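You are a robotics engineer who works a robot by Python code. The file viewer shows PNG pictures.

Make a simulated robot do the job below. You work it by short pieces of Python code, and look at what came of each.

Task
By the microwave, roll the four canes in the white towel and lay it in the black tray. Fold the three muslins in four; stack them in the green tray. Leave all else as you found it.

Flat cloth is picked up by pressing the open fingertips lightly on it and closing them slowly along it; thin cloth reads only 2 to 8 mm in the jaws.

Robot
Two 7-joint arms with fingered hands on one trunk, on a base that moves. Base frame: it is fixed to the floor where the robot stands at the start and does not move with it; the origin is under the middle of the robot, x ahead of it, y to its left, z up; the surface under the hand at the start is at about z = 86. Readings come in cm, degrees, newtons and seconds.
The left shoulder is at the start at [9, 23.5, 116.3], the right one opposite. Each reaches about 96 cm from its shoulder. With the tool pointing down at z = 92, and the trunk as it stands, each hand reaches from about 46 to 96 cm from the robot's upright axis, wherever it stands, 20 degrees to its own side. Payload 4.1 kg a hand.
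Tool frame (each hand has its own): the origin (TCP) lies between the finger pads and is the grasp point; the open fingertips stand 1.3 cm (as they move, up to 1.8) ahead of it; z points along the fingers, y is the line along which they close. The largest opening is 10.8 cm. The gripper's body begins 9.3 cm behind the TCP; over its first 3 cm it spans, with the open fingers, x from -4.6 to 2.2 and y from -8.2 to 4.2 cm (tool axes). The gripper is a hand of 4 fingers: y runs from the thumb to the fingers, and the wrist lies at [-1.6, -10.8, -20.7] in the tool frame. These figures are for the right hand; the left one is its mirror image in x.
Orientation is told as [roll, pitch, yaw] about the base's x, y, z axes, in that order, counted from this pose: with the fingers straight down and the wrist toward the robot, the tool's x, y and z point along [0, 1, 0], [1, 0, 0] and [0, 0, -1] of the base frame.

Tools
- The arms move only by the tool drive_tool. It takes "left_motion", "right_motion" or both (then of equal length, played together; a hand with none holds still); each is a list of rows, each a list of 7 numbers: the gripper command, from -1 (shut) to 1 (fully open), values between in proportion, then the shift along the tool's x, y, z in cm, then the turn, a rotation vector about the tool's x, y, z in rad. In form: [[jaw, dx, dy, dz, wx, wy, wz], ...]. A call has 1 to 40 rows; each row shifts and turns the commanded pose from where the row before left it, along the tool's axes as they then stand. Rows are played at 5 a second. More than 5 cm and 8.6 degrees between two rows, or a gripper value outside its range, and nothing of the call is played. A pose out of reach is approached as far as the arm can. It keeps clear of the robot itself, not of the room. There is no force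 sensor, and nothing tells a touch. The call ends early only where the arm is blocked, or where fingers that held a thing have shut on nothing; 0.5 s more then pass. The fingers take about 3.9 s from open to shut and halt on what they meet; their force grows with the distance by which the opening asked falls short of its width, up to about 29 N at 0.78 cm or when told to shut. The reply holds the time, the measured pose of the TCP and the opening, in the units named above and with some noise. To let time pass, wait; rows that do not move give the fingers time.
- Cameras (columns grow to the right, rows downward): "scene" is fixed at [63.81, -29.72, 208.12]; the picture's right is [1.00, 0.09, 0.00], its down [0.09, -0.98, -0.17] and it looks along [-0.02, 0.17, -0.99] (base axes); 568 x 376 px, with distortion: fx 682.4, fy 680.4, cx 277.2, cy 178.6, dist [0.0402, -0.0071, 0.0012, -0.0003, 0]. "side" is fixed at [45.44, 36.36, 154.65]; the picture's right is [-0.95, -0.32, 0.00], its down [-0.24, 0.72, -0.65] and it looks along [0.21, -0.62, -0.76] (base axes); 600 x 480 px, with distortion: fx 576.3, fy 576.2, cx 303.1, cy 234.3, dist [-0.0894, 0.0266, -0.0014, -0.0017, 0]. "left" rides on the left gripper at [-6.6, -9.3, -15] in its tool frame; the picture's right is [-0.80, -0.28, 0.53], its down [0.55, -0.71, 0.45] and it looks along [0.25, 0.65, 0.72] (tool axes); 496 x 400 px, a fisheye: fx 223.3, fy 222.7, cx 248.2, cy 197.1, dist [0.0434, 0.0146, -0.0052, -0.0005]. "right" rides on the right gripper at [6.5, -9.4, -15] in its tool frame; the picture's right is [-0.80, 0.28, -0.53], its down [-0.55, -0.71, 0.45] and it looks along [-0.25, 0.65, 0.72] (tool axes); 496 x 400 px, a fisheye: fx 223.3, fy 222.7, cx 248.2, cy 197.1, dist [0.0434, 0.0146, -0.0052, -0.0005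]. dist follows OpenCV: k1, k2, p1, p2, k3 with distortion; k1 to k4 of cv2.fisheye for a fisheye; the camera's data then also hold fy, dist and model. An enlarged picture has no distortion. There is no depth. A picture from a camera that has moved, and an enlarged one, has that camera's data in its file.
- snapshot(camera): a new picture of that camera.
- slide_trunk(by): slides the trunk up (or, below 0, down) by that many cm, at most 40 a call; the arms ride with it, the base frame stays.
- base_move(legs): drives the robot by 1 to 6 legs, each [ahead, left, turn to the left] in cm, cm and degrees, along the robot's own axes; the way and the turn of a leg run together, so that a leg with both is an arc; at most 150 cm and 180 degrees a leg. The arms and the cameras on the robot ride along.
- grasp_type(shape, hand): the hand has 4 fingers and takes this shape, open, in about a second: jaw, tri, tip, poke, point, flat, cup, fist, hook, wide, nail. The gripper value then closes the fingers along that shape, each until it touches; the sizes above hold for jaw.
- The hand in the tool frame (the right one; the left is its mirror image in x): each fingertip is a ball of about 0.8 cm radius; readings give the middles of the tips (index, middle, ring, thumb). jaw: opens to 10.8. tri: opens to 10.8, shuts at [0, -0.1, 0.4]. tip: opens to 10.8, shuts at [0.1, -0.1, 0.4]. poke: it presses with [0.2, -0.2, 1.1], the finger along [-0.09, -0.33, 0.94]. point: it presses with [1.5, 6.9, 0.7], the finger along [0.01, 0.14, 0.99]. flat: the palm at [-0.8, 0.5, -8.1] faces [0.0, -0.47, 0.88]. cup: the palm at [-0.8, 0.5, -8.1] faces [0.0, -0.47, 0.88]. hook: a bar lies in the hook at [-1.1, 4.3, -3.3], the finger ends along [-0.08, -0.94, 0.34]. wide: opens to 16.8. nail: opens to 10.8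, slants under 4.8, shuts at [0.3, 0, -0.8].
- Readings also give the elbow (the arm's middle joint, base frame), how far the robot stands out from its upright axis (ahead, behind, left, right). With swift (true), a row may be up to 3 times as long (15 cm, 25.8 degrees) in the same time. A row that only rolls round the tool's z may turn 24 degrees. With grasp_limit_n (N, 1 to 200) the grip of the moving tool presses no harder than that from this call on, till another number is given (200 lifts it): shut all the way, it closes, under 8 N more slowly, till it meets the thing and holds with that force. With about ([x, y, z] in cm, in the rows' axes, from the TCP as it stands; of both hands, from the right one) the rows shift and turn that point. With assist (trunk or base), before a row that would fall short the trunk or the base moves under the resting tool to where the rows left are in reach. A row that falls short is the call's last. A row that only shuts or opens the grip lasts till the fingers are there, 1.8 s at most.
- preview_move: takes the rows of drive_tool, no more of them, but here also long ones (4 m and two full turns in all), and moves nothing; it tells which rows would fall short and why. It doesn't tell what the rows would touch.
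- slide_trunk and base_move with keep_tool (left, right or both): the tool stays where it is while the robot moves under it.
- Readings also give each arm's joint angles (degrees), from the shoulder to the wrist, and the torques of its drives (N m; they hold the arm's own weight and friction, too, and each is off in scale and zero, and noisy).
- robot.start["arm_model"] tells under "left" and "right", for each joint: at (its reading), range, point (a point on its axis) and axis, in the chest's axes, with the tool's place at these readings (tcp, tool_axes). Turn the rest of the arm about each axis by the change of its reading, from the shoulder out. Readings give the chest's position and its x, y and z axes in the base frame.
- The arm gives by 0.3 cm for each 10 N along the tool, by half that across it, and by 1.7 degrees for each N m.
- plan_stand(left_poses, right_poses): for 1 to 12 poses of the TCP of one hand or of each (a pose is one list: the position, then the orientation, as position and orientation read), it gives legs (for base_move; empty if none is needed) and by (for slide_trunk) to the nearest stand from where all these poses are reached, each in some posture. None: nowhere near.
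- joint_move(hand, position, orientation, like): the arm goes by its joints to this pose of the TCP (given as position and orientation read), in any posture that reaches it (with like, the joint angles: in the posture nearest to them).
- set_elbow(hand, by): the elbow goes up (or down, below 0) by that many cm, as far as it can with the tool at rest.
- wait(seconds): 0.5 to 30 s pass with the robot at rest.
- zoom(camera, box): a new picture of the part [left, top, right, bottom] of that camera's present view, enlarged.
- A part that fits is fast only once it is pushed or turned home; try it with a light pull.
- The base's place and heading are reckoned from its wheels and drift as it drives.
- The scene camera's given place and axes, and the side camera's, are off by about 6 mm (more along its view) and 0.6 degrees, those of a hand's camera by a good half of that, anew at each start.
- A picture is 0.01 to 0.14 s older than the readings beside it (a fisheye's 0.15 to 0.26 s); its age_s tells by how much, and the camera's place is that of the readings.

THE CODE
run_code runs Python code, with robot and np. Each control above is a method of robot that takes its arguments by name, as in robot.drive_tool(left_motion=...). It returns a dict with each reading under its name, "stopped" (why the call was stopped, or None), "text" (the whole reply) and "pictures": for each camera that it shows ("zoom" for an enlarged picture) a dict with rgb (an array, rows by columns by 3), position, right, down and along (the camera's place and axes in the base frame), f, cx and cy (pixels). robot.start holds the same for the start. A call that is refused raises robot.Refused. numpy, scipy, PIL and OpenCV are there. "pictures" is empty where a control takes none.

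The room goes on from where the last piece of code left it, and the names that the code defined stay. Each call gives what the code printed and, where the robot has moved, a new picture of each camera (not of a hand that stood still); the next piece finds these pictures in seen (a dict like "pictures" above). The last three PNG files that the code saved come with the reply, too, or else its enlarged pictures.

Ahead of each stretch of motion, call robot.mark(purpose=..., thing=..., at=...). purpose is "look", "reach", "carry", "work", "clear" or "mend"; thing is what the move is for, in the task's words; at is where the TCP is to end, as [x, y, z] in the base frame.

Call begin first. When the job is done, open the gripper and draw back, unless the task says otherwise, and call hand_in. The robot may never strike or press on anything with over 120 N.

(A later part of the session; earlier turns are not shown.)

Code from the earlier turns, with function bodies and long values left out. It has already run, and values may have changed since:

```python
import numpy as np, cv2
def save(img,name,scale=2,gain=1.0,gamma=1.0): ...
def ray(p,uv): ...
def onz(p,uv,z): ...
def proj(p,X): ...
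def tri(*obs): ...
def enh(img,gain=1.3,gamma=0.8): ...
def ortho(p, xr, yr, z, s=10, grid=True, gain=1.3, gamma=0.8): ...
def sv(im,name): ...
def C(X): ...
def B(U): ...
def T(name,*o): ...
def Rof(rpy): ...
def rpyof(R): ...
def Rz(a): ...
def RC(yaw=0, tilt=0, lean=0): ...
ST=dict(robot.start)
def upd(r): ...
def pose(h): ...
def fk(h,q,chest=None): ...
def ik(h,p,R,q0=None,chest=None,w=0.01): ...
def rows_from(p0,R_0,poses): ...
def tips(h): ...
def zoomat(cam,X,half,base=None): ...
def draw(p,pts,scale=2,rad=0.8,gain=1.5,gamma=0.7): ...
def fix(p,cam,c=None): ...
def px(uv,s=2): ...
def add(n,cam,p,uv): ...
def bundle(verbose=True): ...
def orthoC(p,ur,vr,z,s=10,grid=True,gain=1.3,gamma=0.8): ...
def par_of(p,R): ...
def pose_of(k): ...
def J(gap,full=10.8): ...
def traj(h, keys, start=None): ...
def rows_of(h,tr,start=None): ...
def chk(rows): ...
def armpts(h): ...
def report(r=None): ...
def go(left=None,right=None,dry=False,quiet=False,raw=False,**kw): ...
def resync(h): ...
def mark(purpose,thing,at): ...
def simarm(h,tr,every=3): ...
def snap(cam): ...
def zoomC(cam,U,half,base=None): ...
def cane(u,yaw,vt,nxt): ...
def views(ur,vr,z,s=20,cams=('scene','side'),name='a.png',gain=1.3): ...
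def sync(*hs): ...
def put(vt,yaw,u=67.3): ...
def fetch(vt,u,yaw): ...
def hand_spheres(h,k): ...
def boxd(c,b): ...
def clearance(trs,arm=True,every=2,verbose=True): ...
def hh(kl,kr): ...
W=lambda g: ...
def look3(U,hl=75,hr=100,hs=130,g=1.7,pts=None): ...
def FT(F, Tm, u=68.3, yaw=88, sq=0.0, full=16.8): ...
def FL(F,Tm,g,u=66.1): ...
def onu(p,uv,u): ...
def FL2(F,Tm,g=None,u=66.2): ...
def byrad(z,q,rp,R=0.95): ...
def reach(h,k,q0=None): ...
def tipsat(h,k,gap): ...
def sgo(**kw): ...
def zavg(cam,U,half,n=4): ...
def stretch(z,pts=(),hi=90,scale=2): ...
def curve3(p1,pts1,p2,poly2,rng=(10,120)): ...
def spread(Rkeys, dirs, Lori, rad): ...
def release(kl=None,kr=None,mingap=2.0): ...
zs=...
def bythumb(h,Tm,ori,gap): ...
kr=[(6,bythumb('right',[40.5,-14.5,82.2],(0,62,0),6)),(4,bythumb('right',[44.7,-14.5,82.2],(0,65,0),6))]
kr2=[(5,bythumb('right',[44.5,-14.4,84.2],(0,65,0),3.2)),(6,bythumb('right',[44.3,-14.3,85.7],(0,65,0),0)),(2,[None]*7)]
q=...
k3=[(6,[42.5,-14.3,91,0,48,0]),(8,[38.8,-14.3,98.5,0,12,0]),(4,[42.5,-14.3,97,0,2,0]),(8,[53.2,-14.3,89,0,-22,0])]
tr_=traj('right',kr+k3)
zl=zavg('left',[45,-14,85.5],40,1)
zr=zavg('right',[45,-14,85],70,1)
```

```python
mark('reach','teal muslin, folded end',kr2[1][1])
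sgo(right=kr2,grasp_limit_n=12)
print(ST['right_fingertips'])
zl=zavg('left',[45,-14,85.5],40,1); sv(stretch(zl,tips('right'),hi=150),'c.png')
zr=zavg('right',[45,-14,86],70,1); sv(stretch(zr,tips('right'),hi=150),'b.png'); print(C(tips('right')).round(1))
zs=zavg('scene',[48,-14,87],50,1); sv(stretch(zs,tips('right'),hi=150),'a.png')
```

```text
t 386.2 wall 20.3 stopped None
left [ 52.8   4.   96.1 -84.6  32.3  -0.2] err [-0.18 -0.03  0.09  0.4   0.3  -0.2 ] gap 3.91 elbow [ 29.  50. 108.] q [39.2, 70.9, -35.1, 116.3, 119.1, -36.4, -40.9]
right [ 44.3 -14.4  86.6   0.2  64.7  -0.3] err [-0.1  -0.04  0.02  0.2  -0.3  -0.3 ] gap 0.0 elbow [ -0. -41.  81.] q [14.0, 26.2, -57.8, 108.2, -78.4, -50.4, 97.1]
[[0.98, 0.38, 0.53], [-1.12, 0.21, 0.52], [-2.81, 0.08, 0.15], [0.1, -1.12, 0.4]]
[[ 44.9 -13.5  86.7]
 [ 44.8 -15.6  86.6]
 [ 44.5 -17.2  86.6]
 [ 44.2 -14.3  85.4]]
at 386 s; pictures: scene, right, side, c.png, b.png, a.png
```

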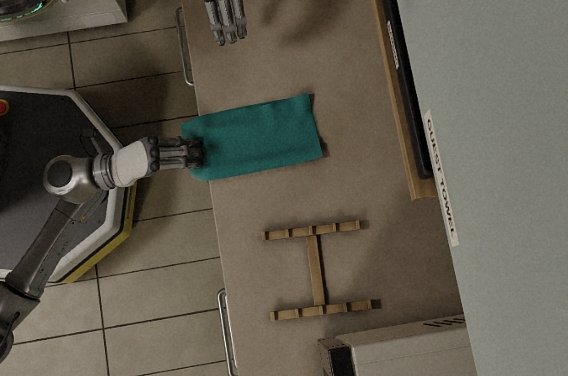

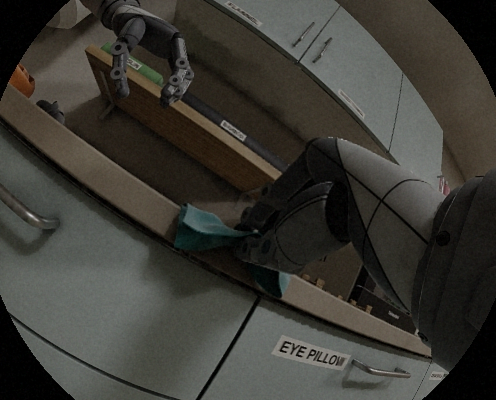

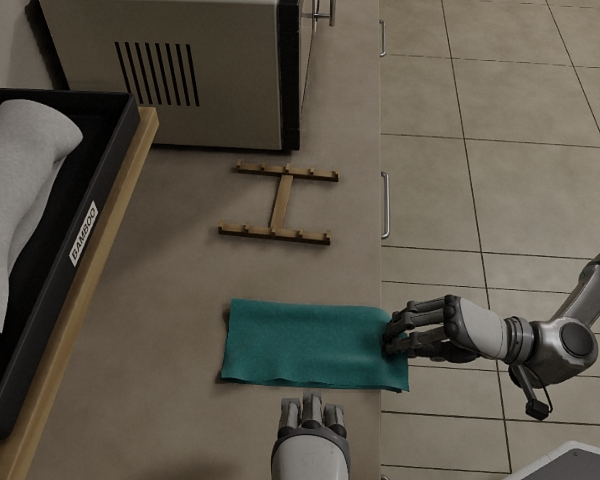

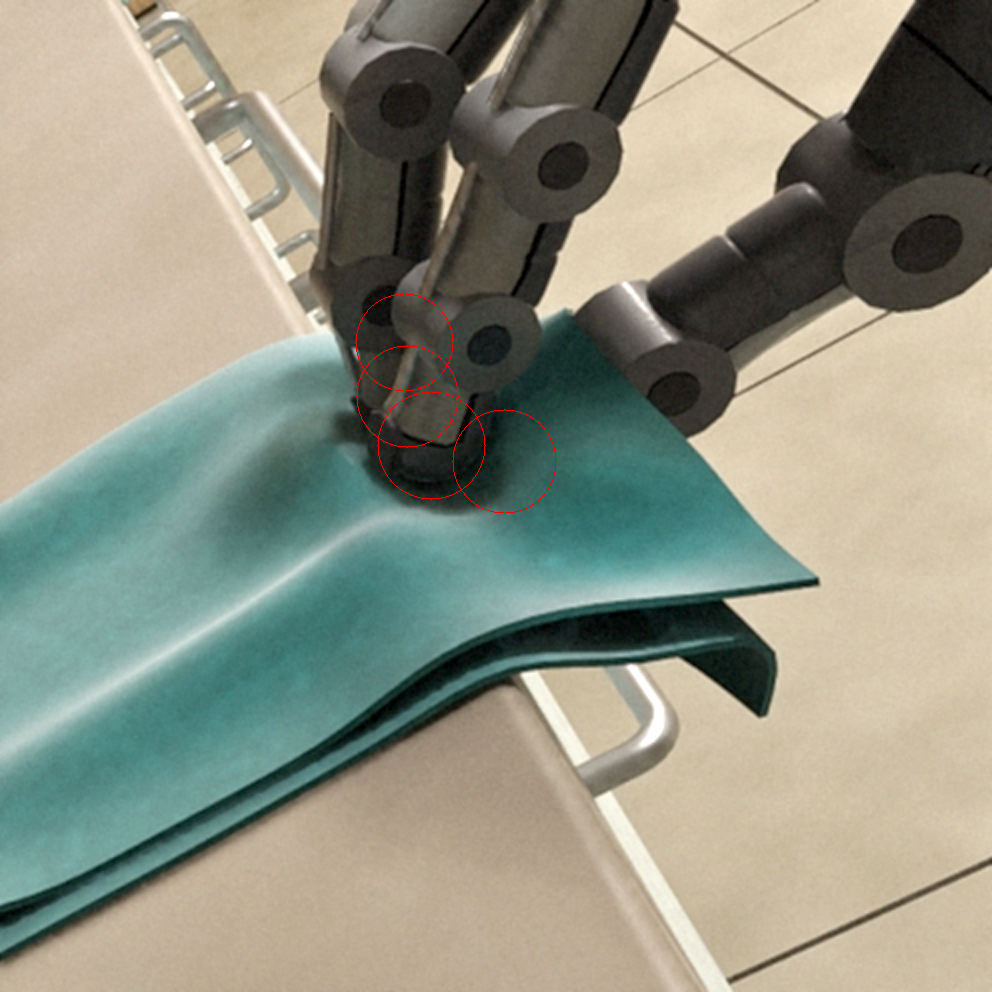

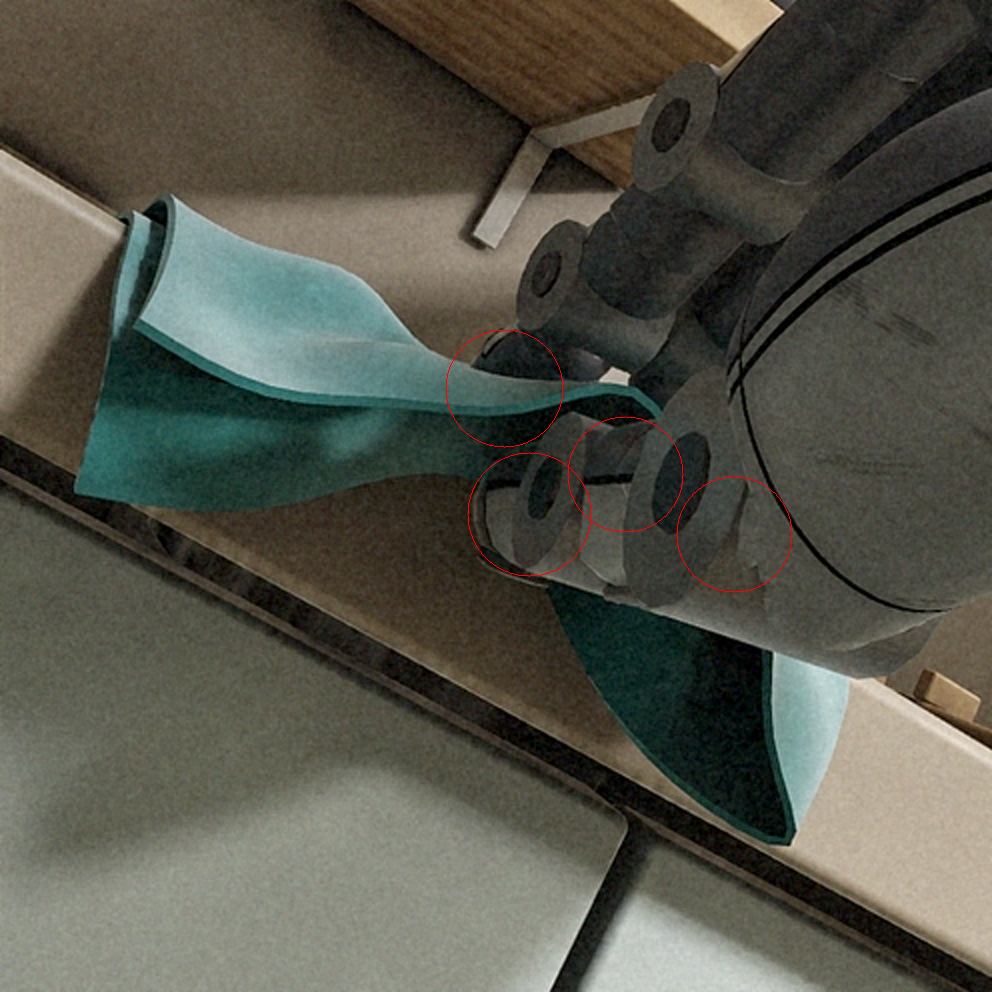

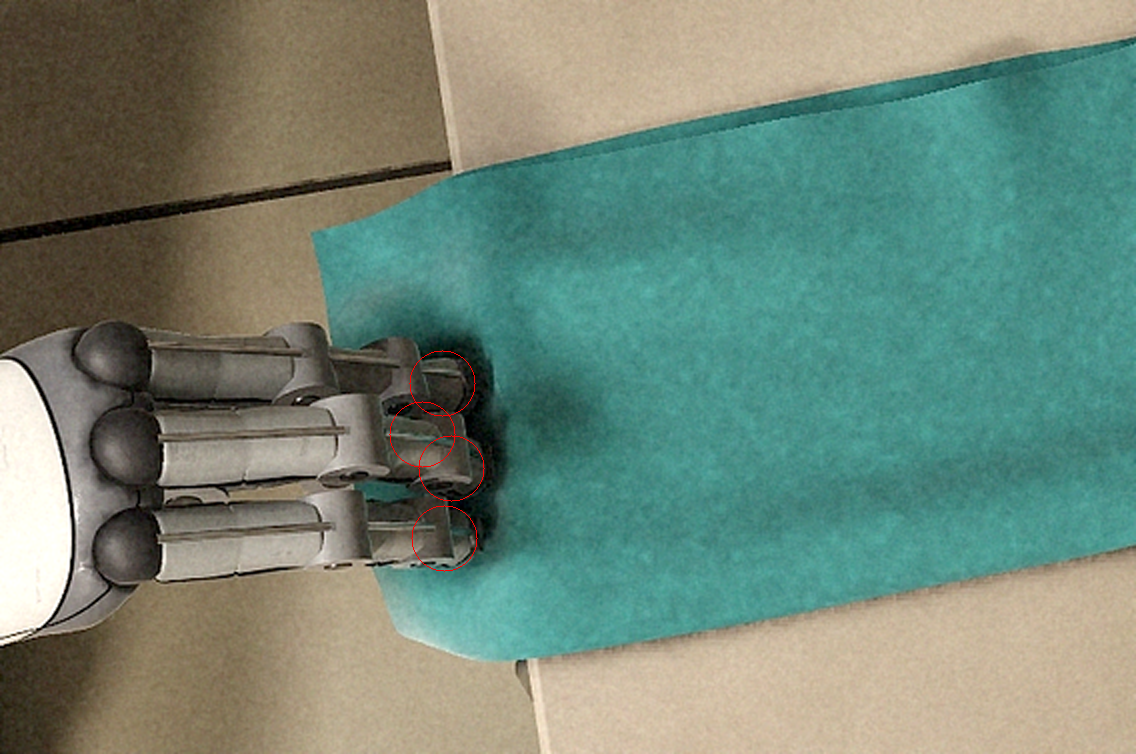

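```python
k3=[(6,[43,-14.4,91,0,47,0]),(9,[40.3,-14.4,98,0,12,0])]
mark('work','teal muslin',[40.3,-14.4,98])
sgo(right=k3)
print(ST['right_fingertips'])
zl=zavg('left',[47,-14,91],75,1); sv(stretch(zl,tips('right'),hi=150),'c.png')
zd=zavg('side',[48,-14,91],90,1); sv(stretch(zd,tips('right'),hi=150),'b.png')
zs=zavg('scene',[50,-14,88],60,1); sv(stretch(zs,tips('right'),hi=150),'a.png')
```

```text
t 389.9 wall 23.8 stopped None
left [ 52.8   4.   96.1 -84.5  32.3  -0.2] err [-0.17 -0.04  0.08  0.5   0.3  -0.2 ] gap 3.91 elbow [ 29.  50. 108.] q [39.2, 71.0, -35.1, 116.5, 119.1, -36.3, -40.8]
right [ 40.2 -14.5  98.   -0.   11.8  -0.2] err [-0.07 -0.06  0.   -0.   -0.2  -0.2 ] gap 0.0 elbow [ 21. -44.  97.] q [53.1, 29.9, -54.8, 141.8, 21.4, -112.2, 72.7]
[[0.98, 0.38, 0.53], [-1.12, 0.21, 0.52], [-2.81, 0.08, 0.15], [0.1, -1.12, 0.4]]
at 390 s; pictures: scene, right, side, c.png, b.png, a.png
```

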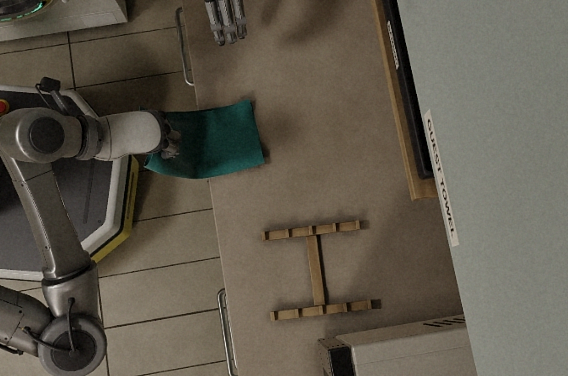

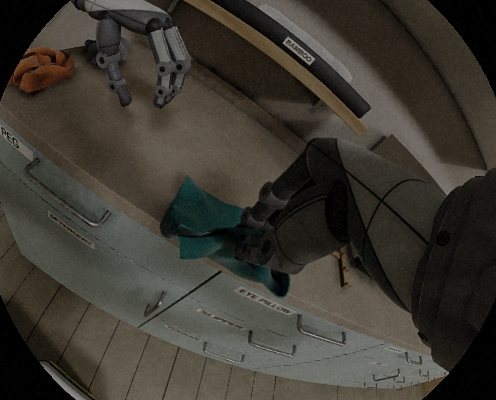

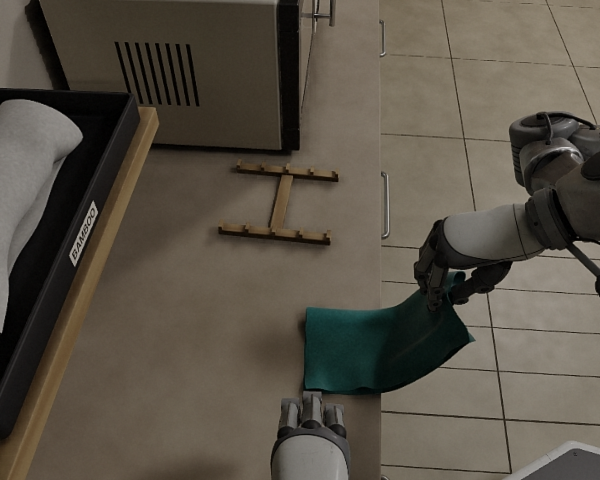

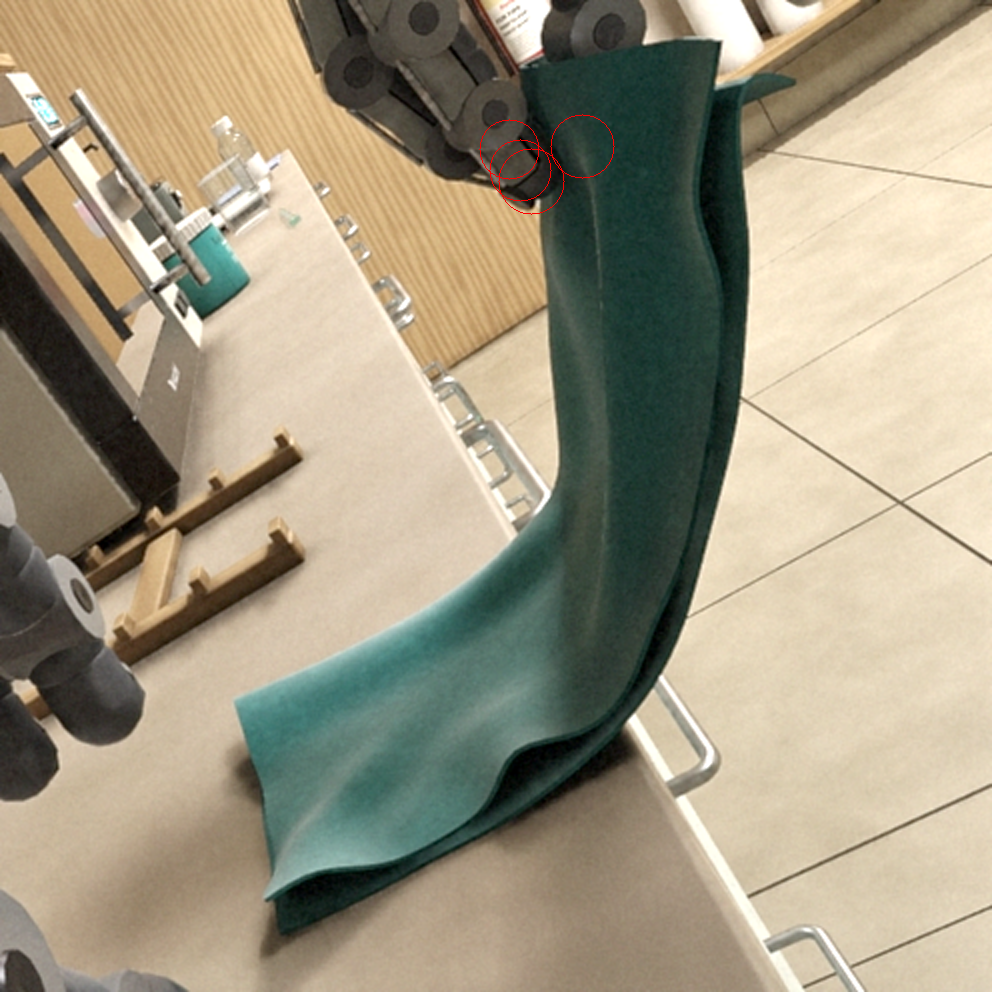

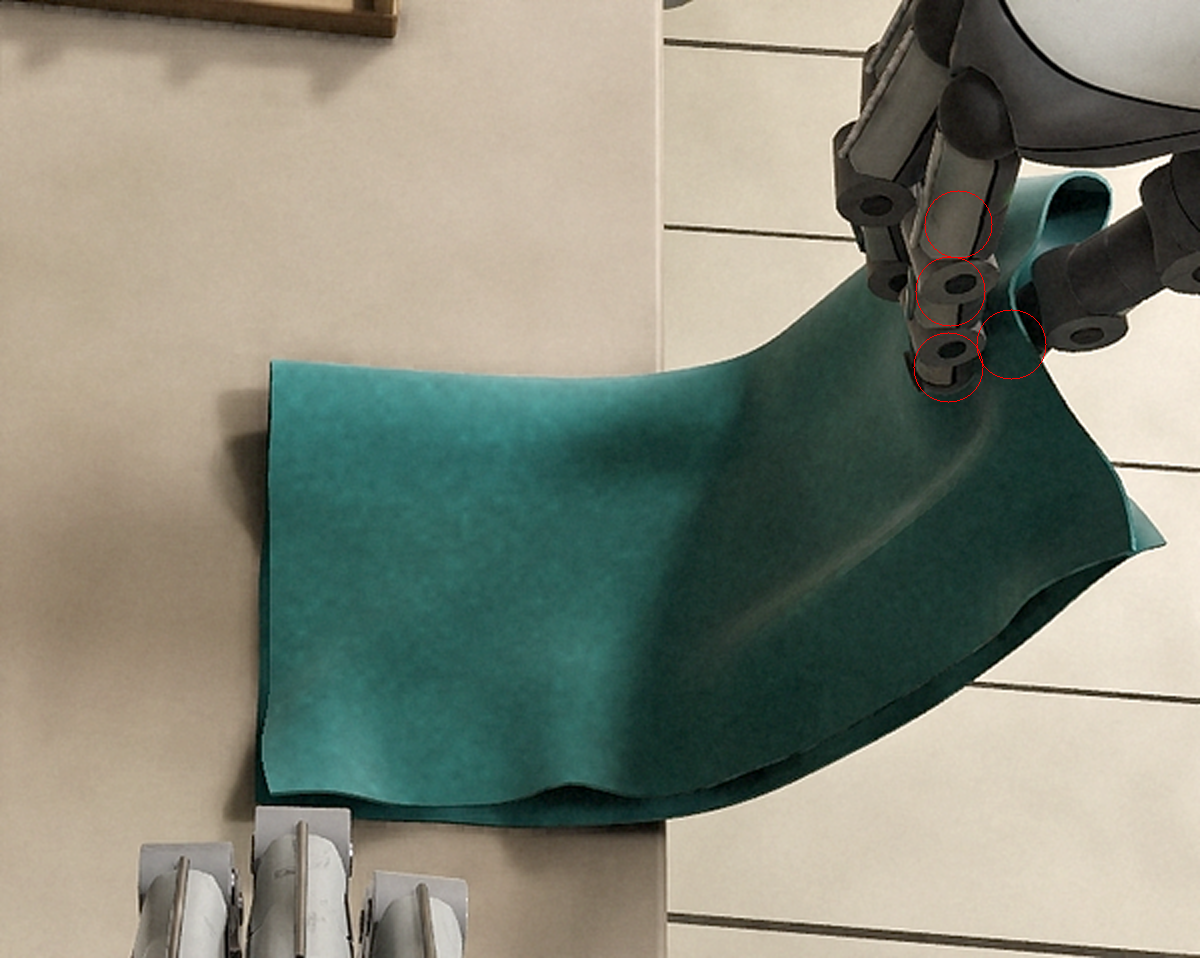

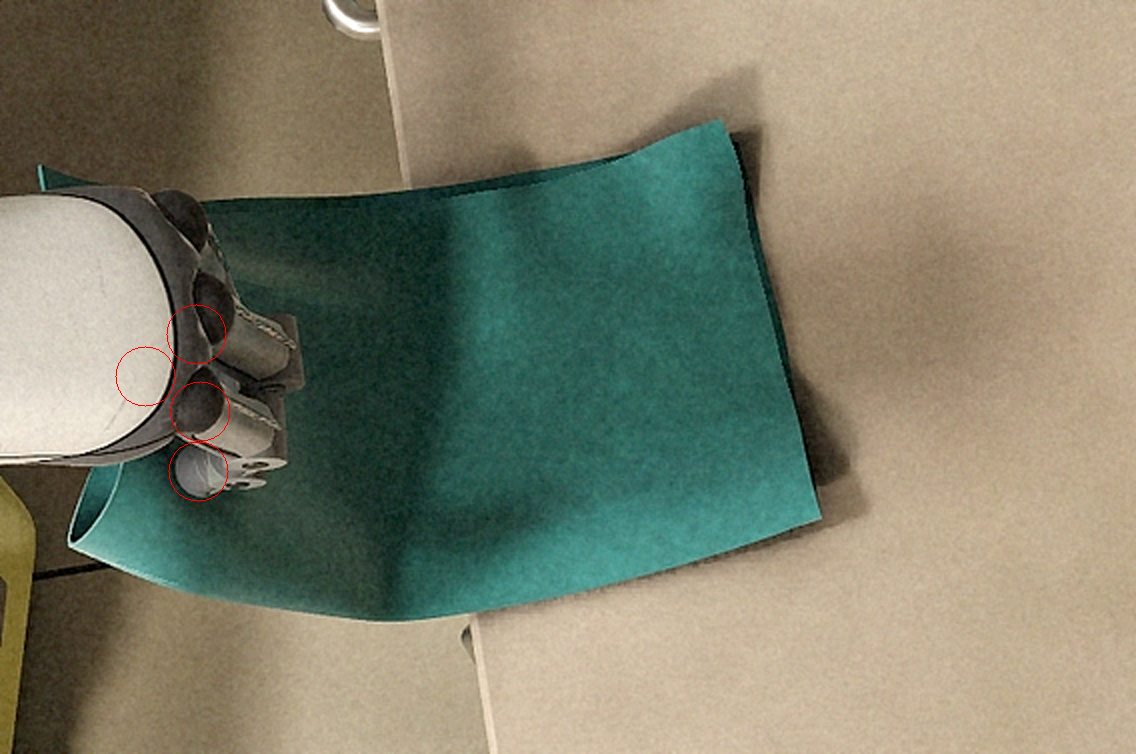

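```python
T('far left top',(zs,px([722,121])),(zd,px([268,792])),(zl,px([264,897])))
T('far left bottom',(zd,px([255,805])),(zl,px([283,935])))
T('far right',(zs,px([820,518])),(zd,px([272,361])),(zl,px([235,700])))
T('held left inner',(zd,px([1135,552])),(zl,px([720,42])))
T('held left outer',(zs,px([42,166])),(zd,px([1166,544])),(zl,px([795,80])))
T('held right',(zs,px([70,541])),(zd,px([1095,172])))
T('held mid inner',(zd,px([1012,290])),(zl,px([525,68])))
print(C(tips('right')).round(1))
print([C(onz(zs,px(uv),86.3)).round(1) for uv in [(410,190),(470,613),(620,582)]])
```

```text
far left top [55.43  6.55 87.37] ctr [55.4  -6.76 87.37] [0.08, 0.14, 0.2]
far left bottom [55.77  6.39 86.01] ctr [55.7  -7.   86.01] [0.15, 0.15]
far right [59.31 -5.06 87.31] ctr [ 56.42 -18.96  87.31] [0.06, 0.09, 0.14]
held left inner [38.16  0.61 98.65] ctr [37.22 -8.45 98.65] [0.05, 0.05]
held left outer [37.66  0.35 97.6 ] ctr [36.67 -8.58 97.6 ] [0.67, 0.7, 0.54]
held right [40.37 -9.45 98.33] ctr [ 36.98 -18.74  98.33] [0.15, 0.15]
held mid inner [41.8  -4.4  99.76] ctr [ 39.57 -14.17  99.76] [0.08, 0.08]
[[ 40.7 -13.5  97.6]
 [ 40.5 -15.6  97.5]
 [ 40.3 -17.3  97.9]
 [ 39.2 -14.4  97.4]]
[array([[46.1, -7.1, 86.3]]), array([[ 46. , -19.9,  86.3]]), array([[ 50.5, -19.7,  86.3]])]
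at 390 s; pictures: none, as the robot has not moved
```

```python
k4=[(3,[40.4,-14.3,99.2,1,8,0]),(4,[43.3,-14.1,98.4,2,0,0]),(4,[47.3,-13.8,96.3,3,-10,0]),(3,[50,-13.6,93.8,3.5,-17,0])]
tr_=traj('right',k4); t_=robot.preview_move(right_motion=rows_of('right',tr_))['text']; print(t_); clearance({'right':tr_})
if 'every row is in reach' in t_:
    mark('work','teal muslin',[50,-13.6,93.8])
    sgo(right=k4)
    zl=zavg('left',[48,-14,89],65,1); sv(stretch(zl,tips('right'),hi=150),'c.png')
    zd=zavg('side',[49,-14,89],75,1); sv(stretch(zd,tips('right'),hi=150),'b.png')
    zr=zavg('right',[49,-14,89],90,1); sv(stretch(zr,tips('right'),hi=150),'a.png')
```

```text
every row is in reach
right fingertips at the last pose, as now bent (base frame): [[51.7, -0.5, 93.3], [52.1, -2.5, 93.3], [52.6, -4.1, 93.7], [50.6, -1.7, 93.8]]
close: {} hands (13.1, 13, (np.int64(4), np.int64(10)))
t 393.2 wall 20.8 stopped None
left [ 52.8   4.   96.1 -84.6  32.3  -0.2] err [-0.19 -0.03  0.1   0.4   0.3  -0.2 ] gap 3.91 elbow [ 29.  50. 108.] q [39.2, 71.1, -35.1, 116.7, 119.0, -36.2, -40.8]
right [ 49.9 -13.7  93.8   3.3 -16.9  -0.1] err [-0.1  -0.08  0.05 -0.2   0.1  -0.1 ] gap 0.0 elbow [ 27. -43. 107.] q [69.5, 30.7, -56.9, 108.3, 59.8, -96.8, 65.3]
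at 393 s; pictures: scene, right, side, c.png, b.png, a.png
```

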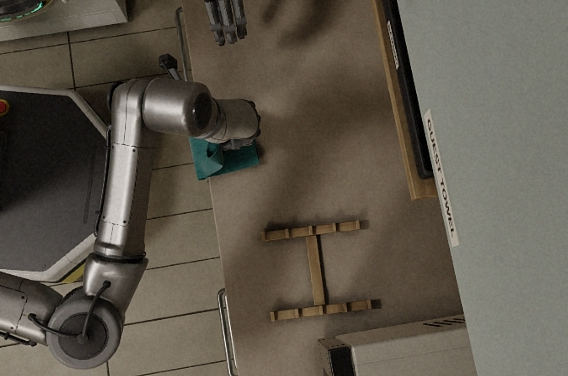

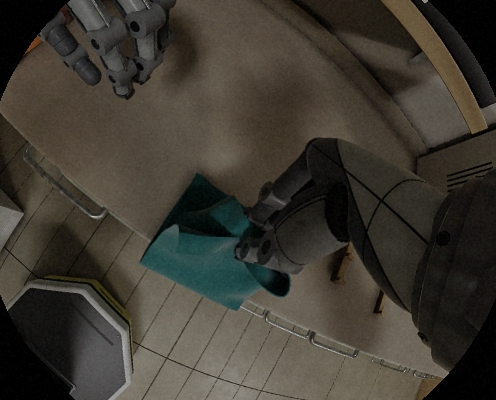

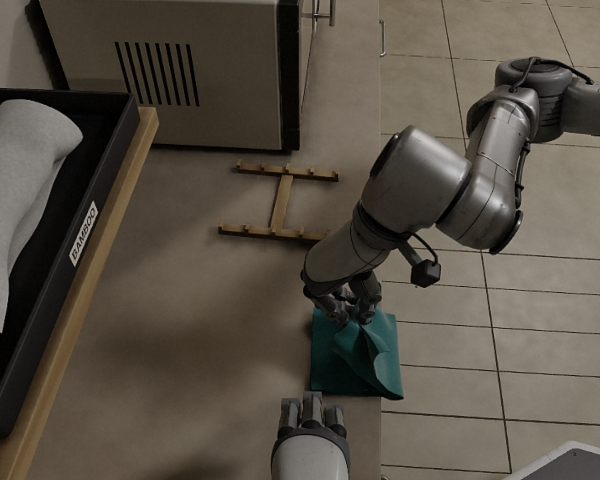

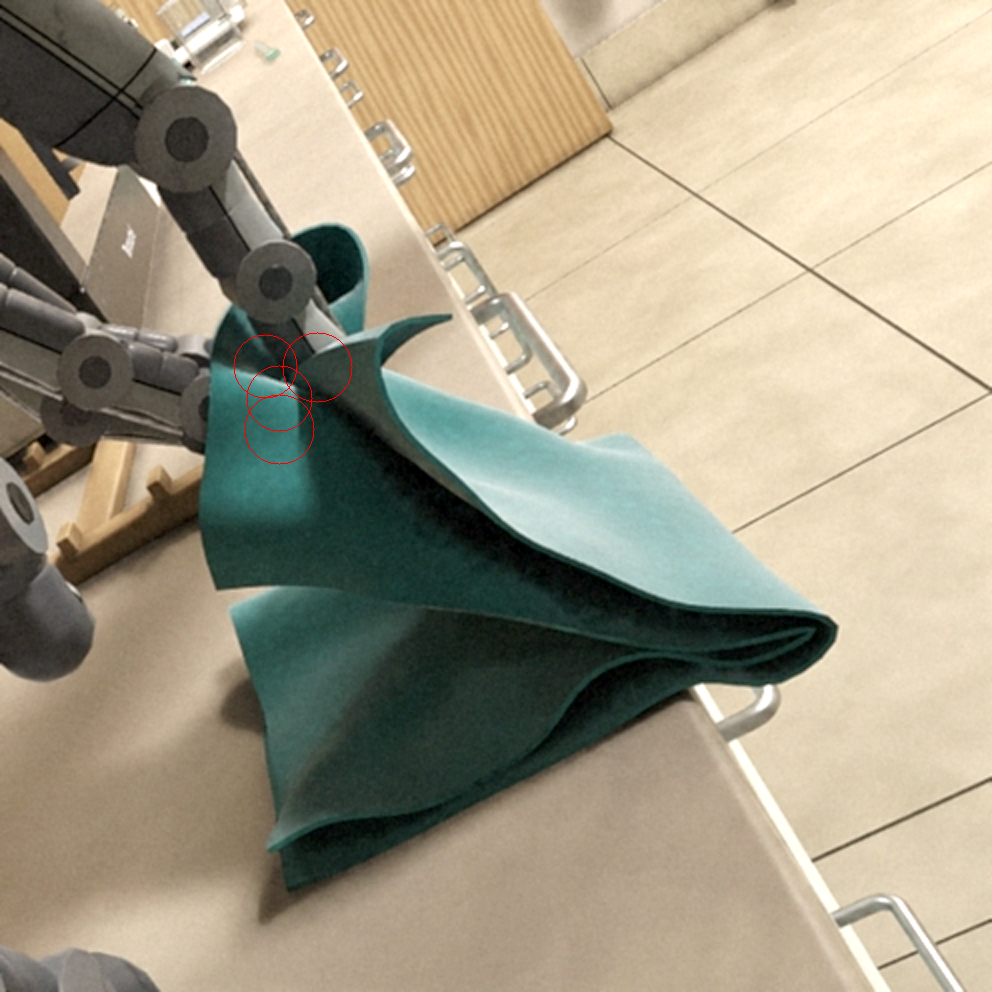

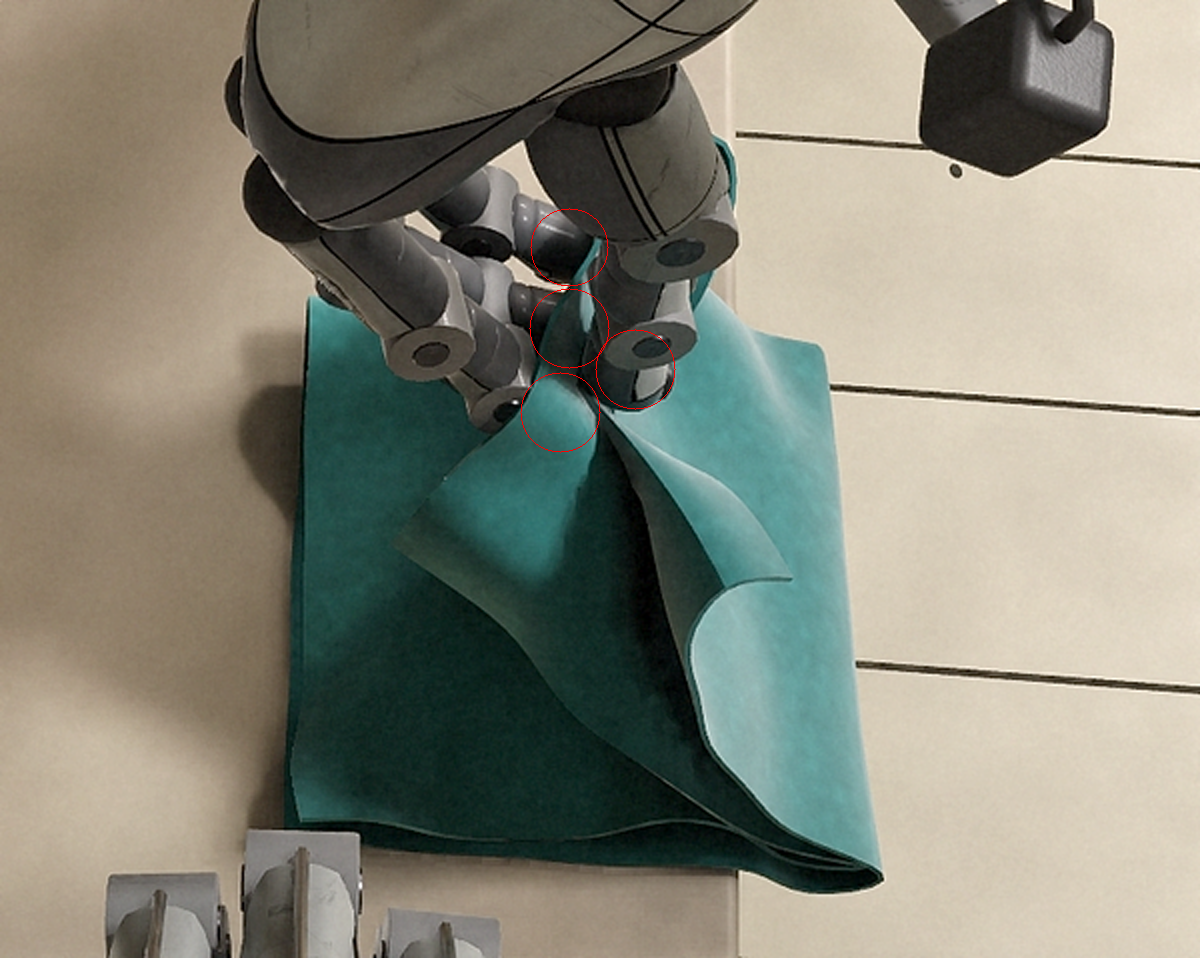

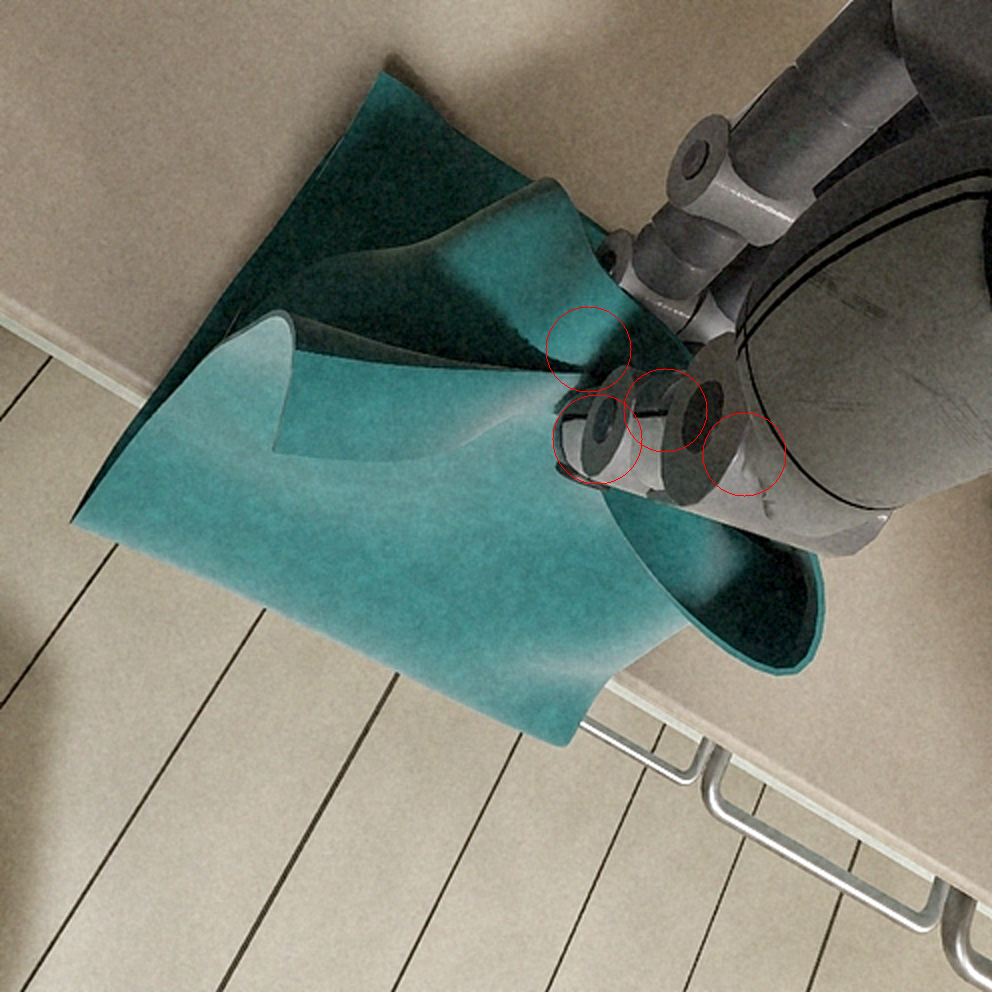

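```python
T('far left bottom',(zd,px([283,828])),(zl,px([287,890])))
T('far right',(zd,px([308,298])),(zl,px([229,609])))
T('spine left',(zd,px([884,880])),(zl,px([836,625])),(zr,px([71,521])))
T('spine right',(zd,px([822,347])),(zl,px([628,436])),(zr,px([566,746])))
T('outer corner',(zd,px([792,578])),(zl,px([450,316])),(zr,px([274,452])))
T('inner corner',(zd,px([394,545])),(zl,px([217,589])))
for tl_ in (-30,-38,-45):
    k5=[(4,[51.8,-13.5,91.5,3.5,(tl_-17)/2,0]),(4,[52.6,-13.45,89.3,3.5,tl_,0])]
    print(tl_,robot.preview_move(right_motion=rows_of('right',traj('right',k5)))['text'].split('\n')[:2]); reach('right',k5[1][1])
```

```text
far left bottom [55.03  6.17 86.09] ctr [54.93 -7.04 86.09] [0.15, 0.15]
far right [58.28 -5.19 87.49] ctr [ 55.39 -18.85  87.49] [0.14, 0.14]
spine left [43.31  3.13 85.73] ctr [42.82 -7.22 85.73] [0.1, 0.17, 0.12]
spine right [47.33 -8.9  85.54] ctr [ 43.88 -19.86  85.54] [0.09, 0.19, 0.12]
outer corner [46.45  2.15 94.61] ctr [45.64 -8.91 94.61] [0.11, 0.12, 0.05]
inner corner [54.09  2.25 91.53] ctr [ 53.08 -10.62  91.53] [0.13, 0.13]
-30 ['every row is in reach', 'right fingertips at the last pose, as now bent (base frame): [[54.1, 0.1, 88.7], [54.5, -1.7, 88.8], [55.1, -3.3, 89.2], [53.1, -0.9, 89.6]]']
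right [52.6, -13.45, 89.3, 3.5, -30, 0] e 0.0 wrist [ 54. -15. 113.] elbow [ 29. -38. 107.] [ 71.  23. -58.  88.  68. -97.  55.]
-38 ['every row is in reach', 'right fingertips at the last pose, as now bent (base frame): [[54.0, 0.1, 88.7], [54.4, -1.8, 88.8], [55.0, -3.3, 89.2], [53.1, -0.9, 89.7]]']
right [52.6, -13.45, 89.3, 3.5, -38, 0] e 0.0 wrist [ 57. -15. 112.] elbow [ 30. -35. 107.] [  73.   20.  -57.   78.   73. -101.   50.]
-45 ['every row is in reach', 'right fingertips at the last pose, as now bent (base frame): [[53.9, 0.1, 88.7], [54.3, -1.8, 88.9], [55.0, -3.3, 89.2], [53.2, -0.9, 89.8]]']
right [52.6, -13.45, 89.3, 3.5, -45, 0] e 0.0 wrist [ 60. -15. 112.] elbow [ 31. -33. 108.] [  75.   16.  -56.   69.   76. -105.   46.]
at 393 s; pictures: scene, side
```

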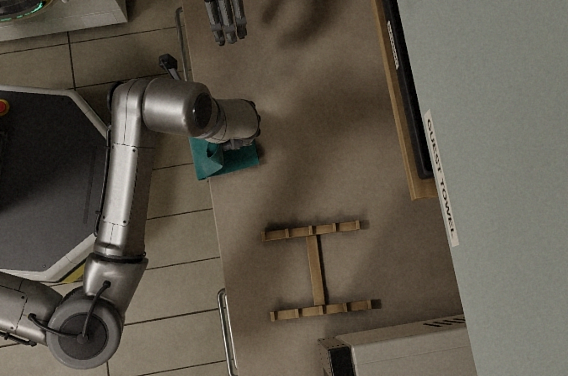

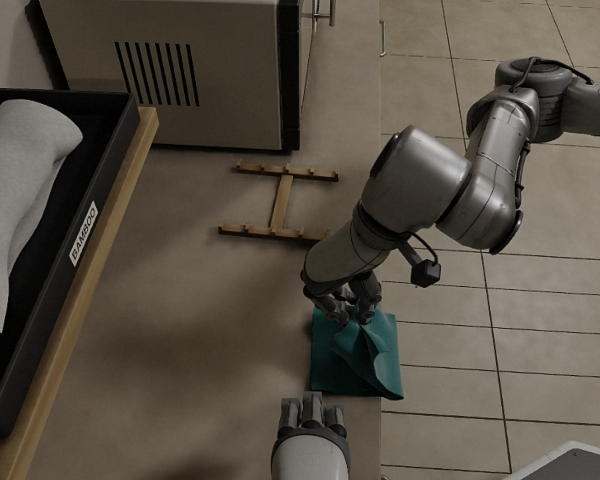

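```python
k5=[(4,[52.2,-13.5,91.7,3.5,-30,0]),(4,[53.5,-13.45,89.3,3.5,-43,0])]
mark('work','teal muslin',[53.5,-13.45,89.3])
sgo(right=k5)
zl=zavg('left',[49,-14,88],60,1); sv(stretch(zl,tips('right'),hi=150),'c.png')
zd=zavg('side',[50,-14,88],70,1); sv(stretch(zd,tips('right'),hi=150),'b.png')
zr=zavg('right',[50,-14,88],90,1); sv(stretch(zr,tips('right'),hi=150),'a.png')
```

```text
t 395.3 wall 14.2 stopped None
left [ 52.8   4.   96.1 -84.6  32.3  -0.2] err [-0.18 -0.03  0.1   0.4   0.3  -0.2 ] gap 3.91 elbow [ 29.  50. 108.] q [39.2, 71.1, -35.1, 116.8, 118.9, -36.2, -40.7]
right [ 53.4 -13.5  89.4   3.4 -43.2  -0.1] err [-0.09 -0.04  0.05 -0.1  -0.2  -0.1 ] gap 0.0 elbow [ 31. -34. 109.] q [76.3, 17.3, -58.4, 70.1, 77.2, -102.4, 46.7]
at 395 s; pictures: scene, right, side, c.png, b.png, a.png
```

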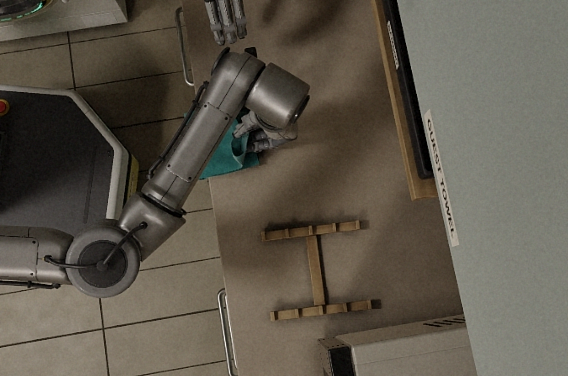

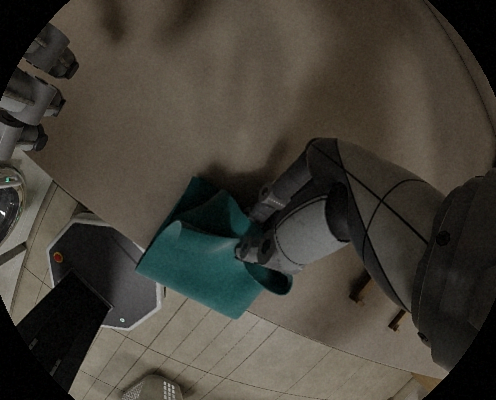

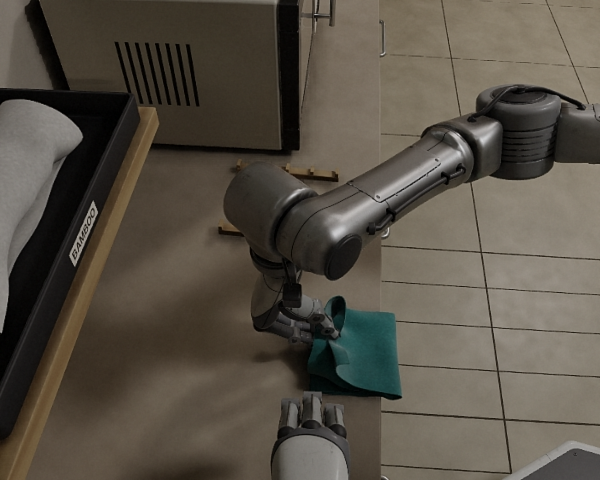

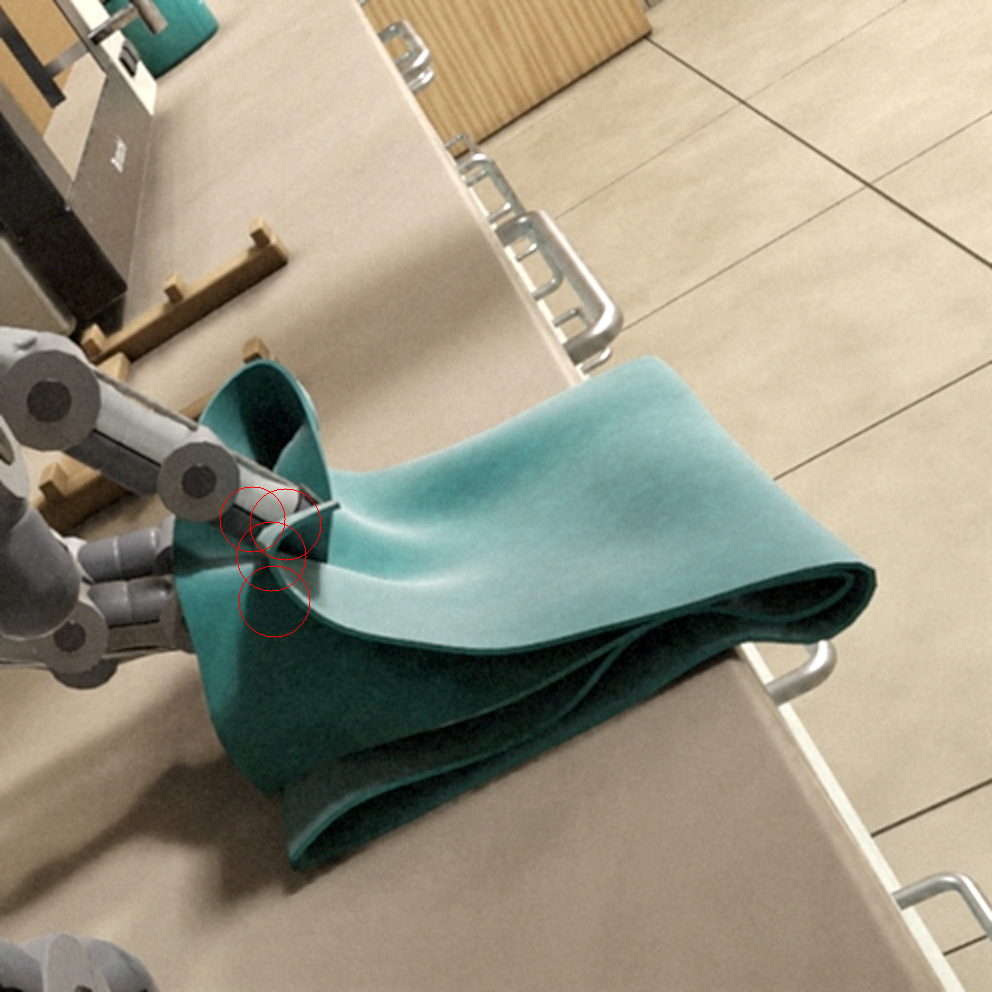

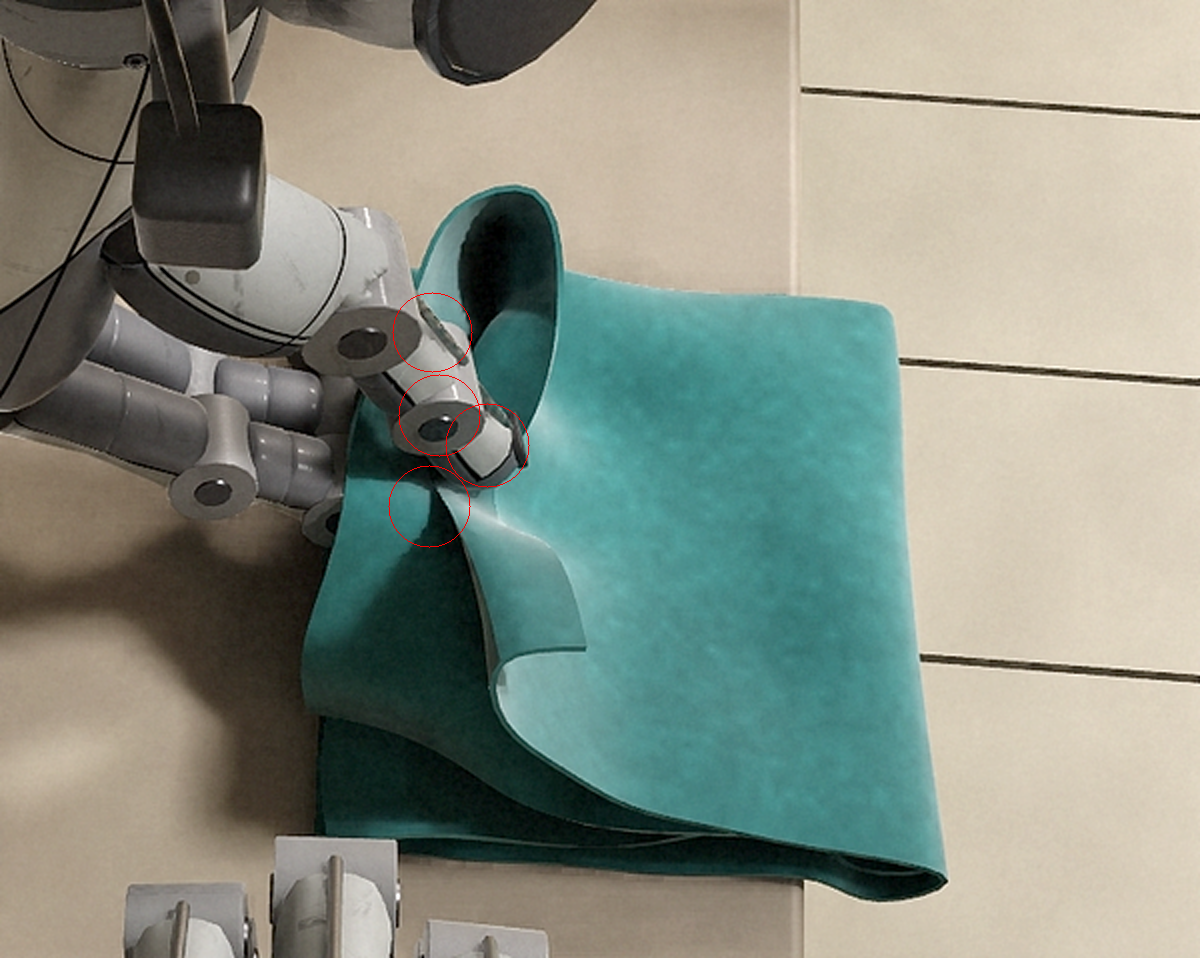

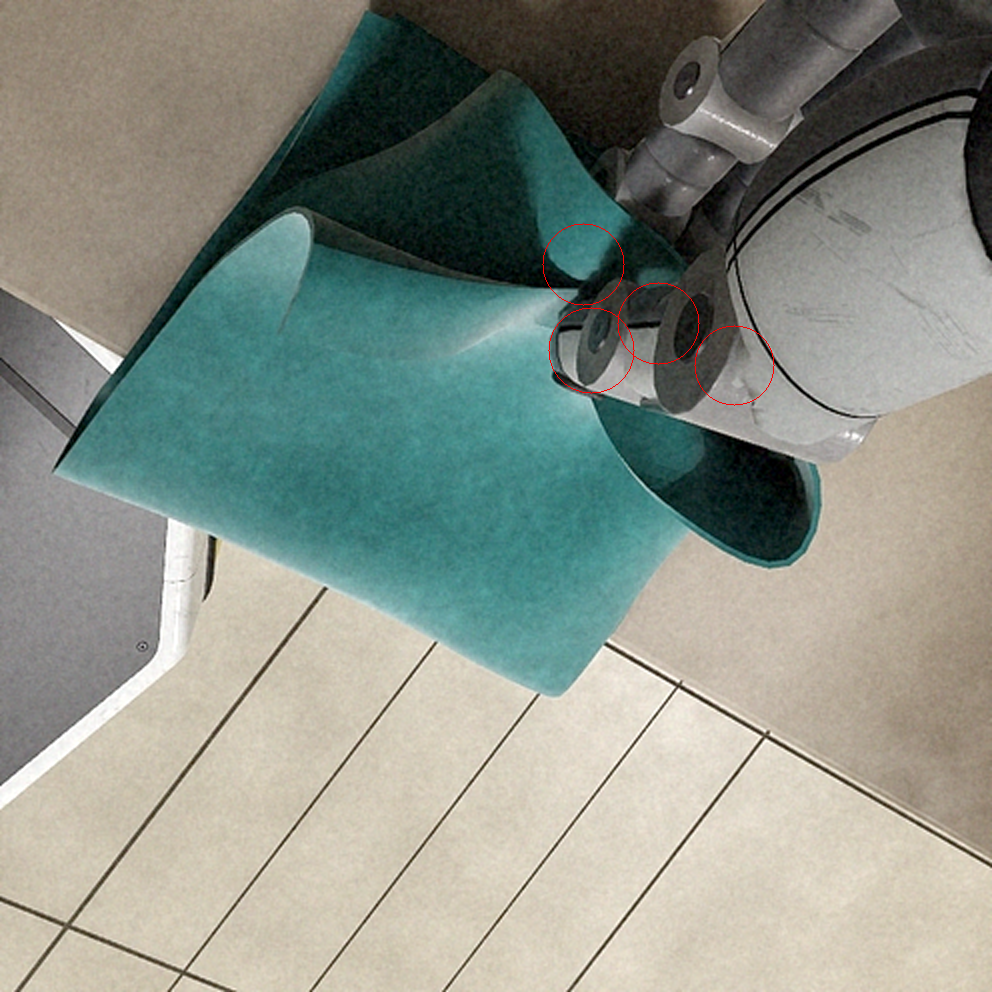

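```python
mark('clear','teal muslin',[59,-14,95])
ok=release(kr=[(6,[54.8,-13.45,90.3,3.5,-43,0,J(3.3)]),(2,[55.1,-13.45,90.6,3.5,-43,0,J(3.6)])])
if ok:
    sgo(right=[(5,[59,-14.5,95,8,-38,0,J(4)])])
    zl=zavg('left',[49,-14,88],60,1); sv(stretch(zl,hi=150),'c.png')
    zd=zavg('side',[50,-14,88],70,1); sv(stretch(zd,hi=150),'b.png')
    zr=zavg('right',[50,-14,88],80,1); sv(stretch(zr,hi=150),'a.png')
```

```text
{'right': 3.17}
t 400.1 wall 3.3 stopped None
left [ 52.8   4.   96.1 -84.6  32.3  -0.2] err [-0.16 -0.02  0.09  0.4   0.3  -0.2 ] gap 3.91 elbow [ 29.  50. 108.] q [39.2, 71.1, -35.1, 116.8, 119.0, -36.1, -40.7]
right [ 58.8 -14.6  95.    7.9 -38.   -0.3] err [-0.17 -0.06  0.05 -0.1   0.   -0.3 ] gap 3.77 elbow [ 32. -30. 114.] q [84.3, 14.6, -57.3, 57.1, 76.3, -100.3, 34.1]
at 400 s; pictures: scene, right, side, c.png, b.png, a.png
```

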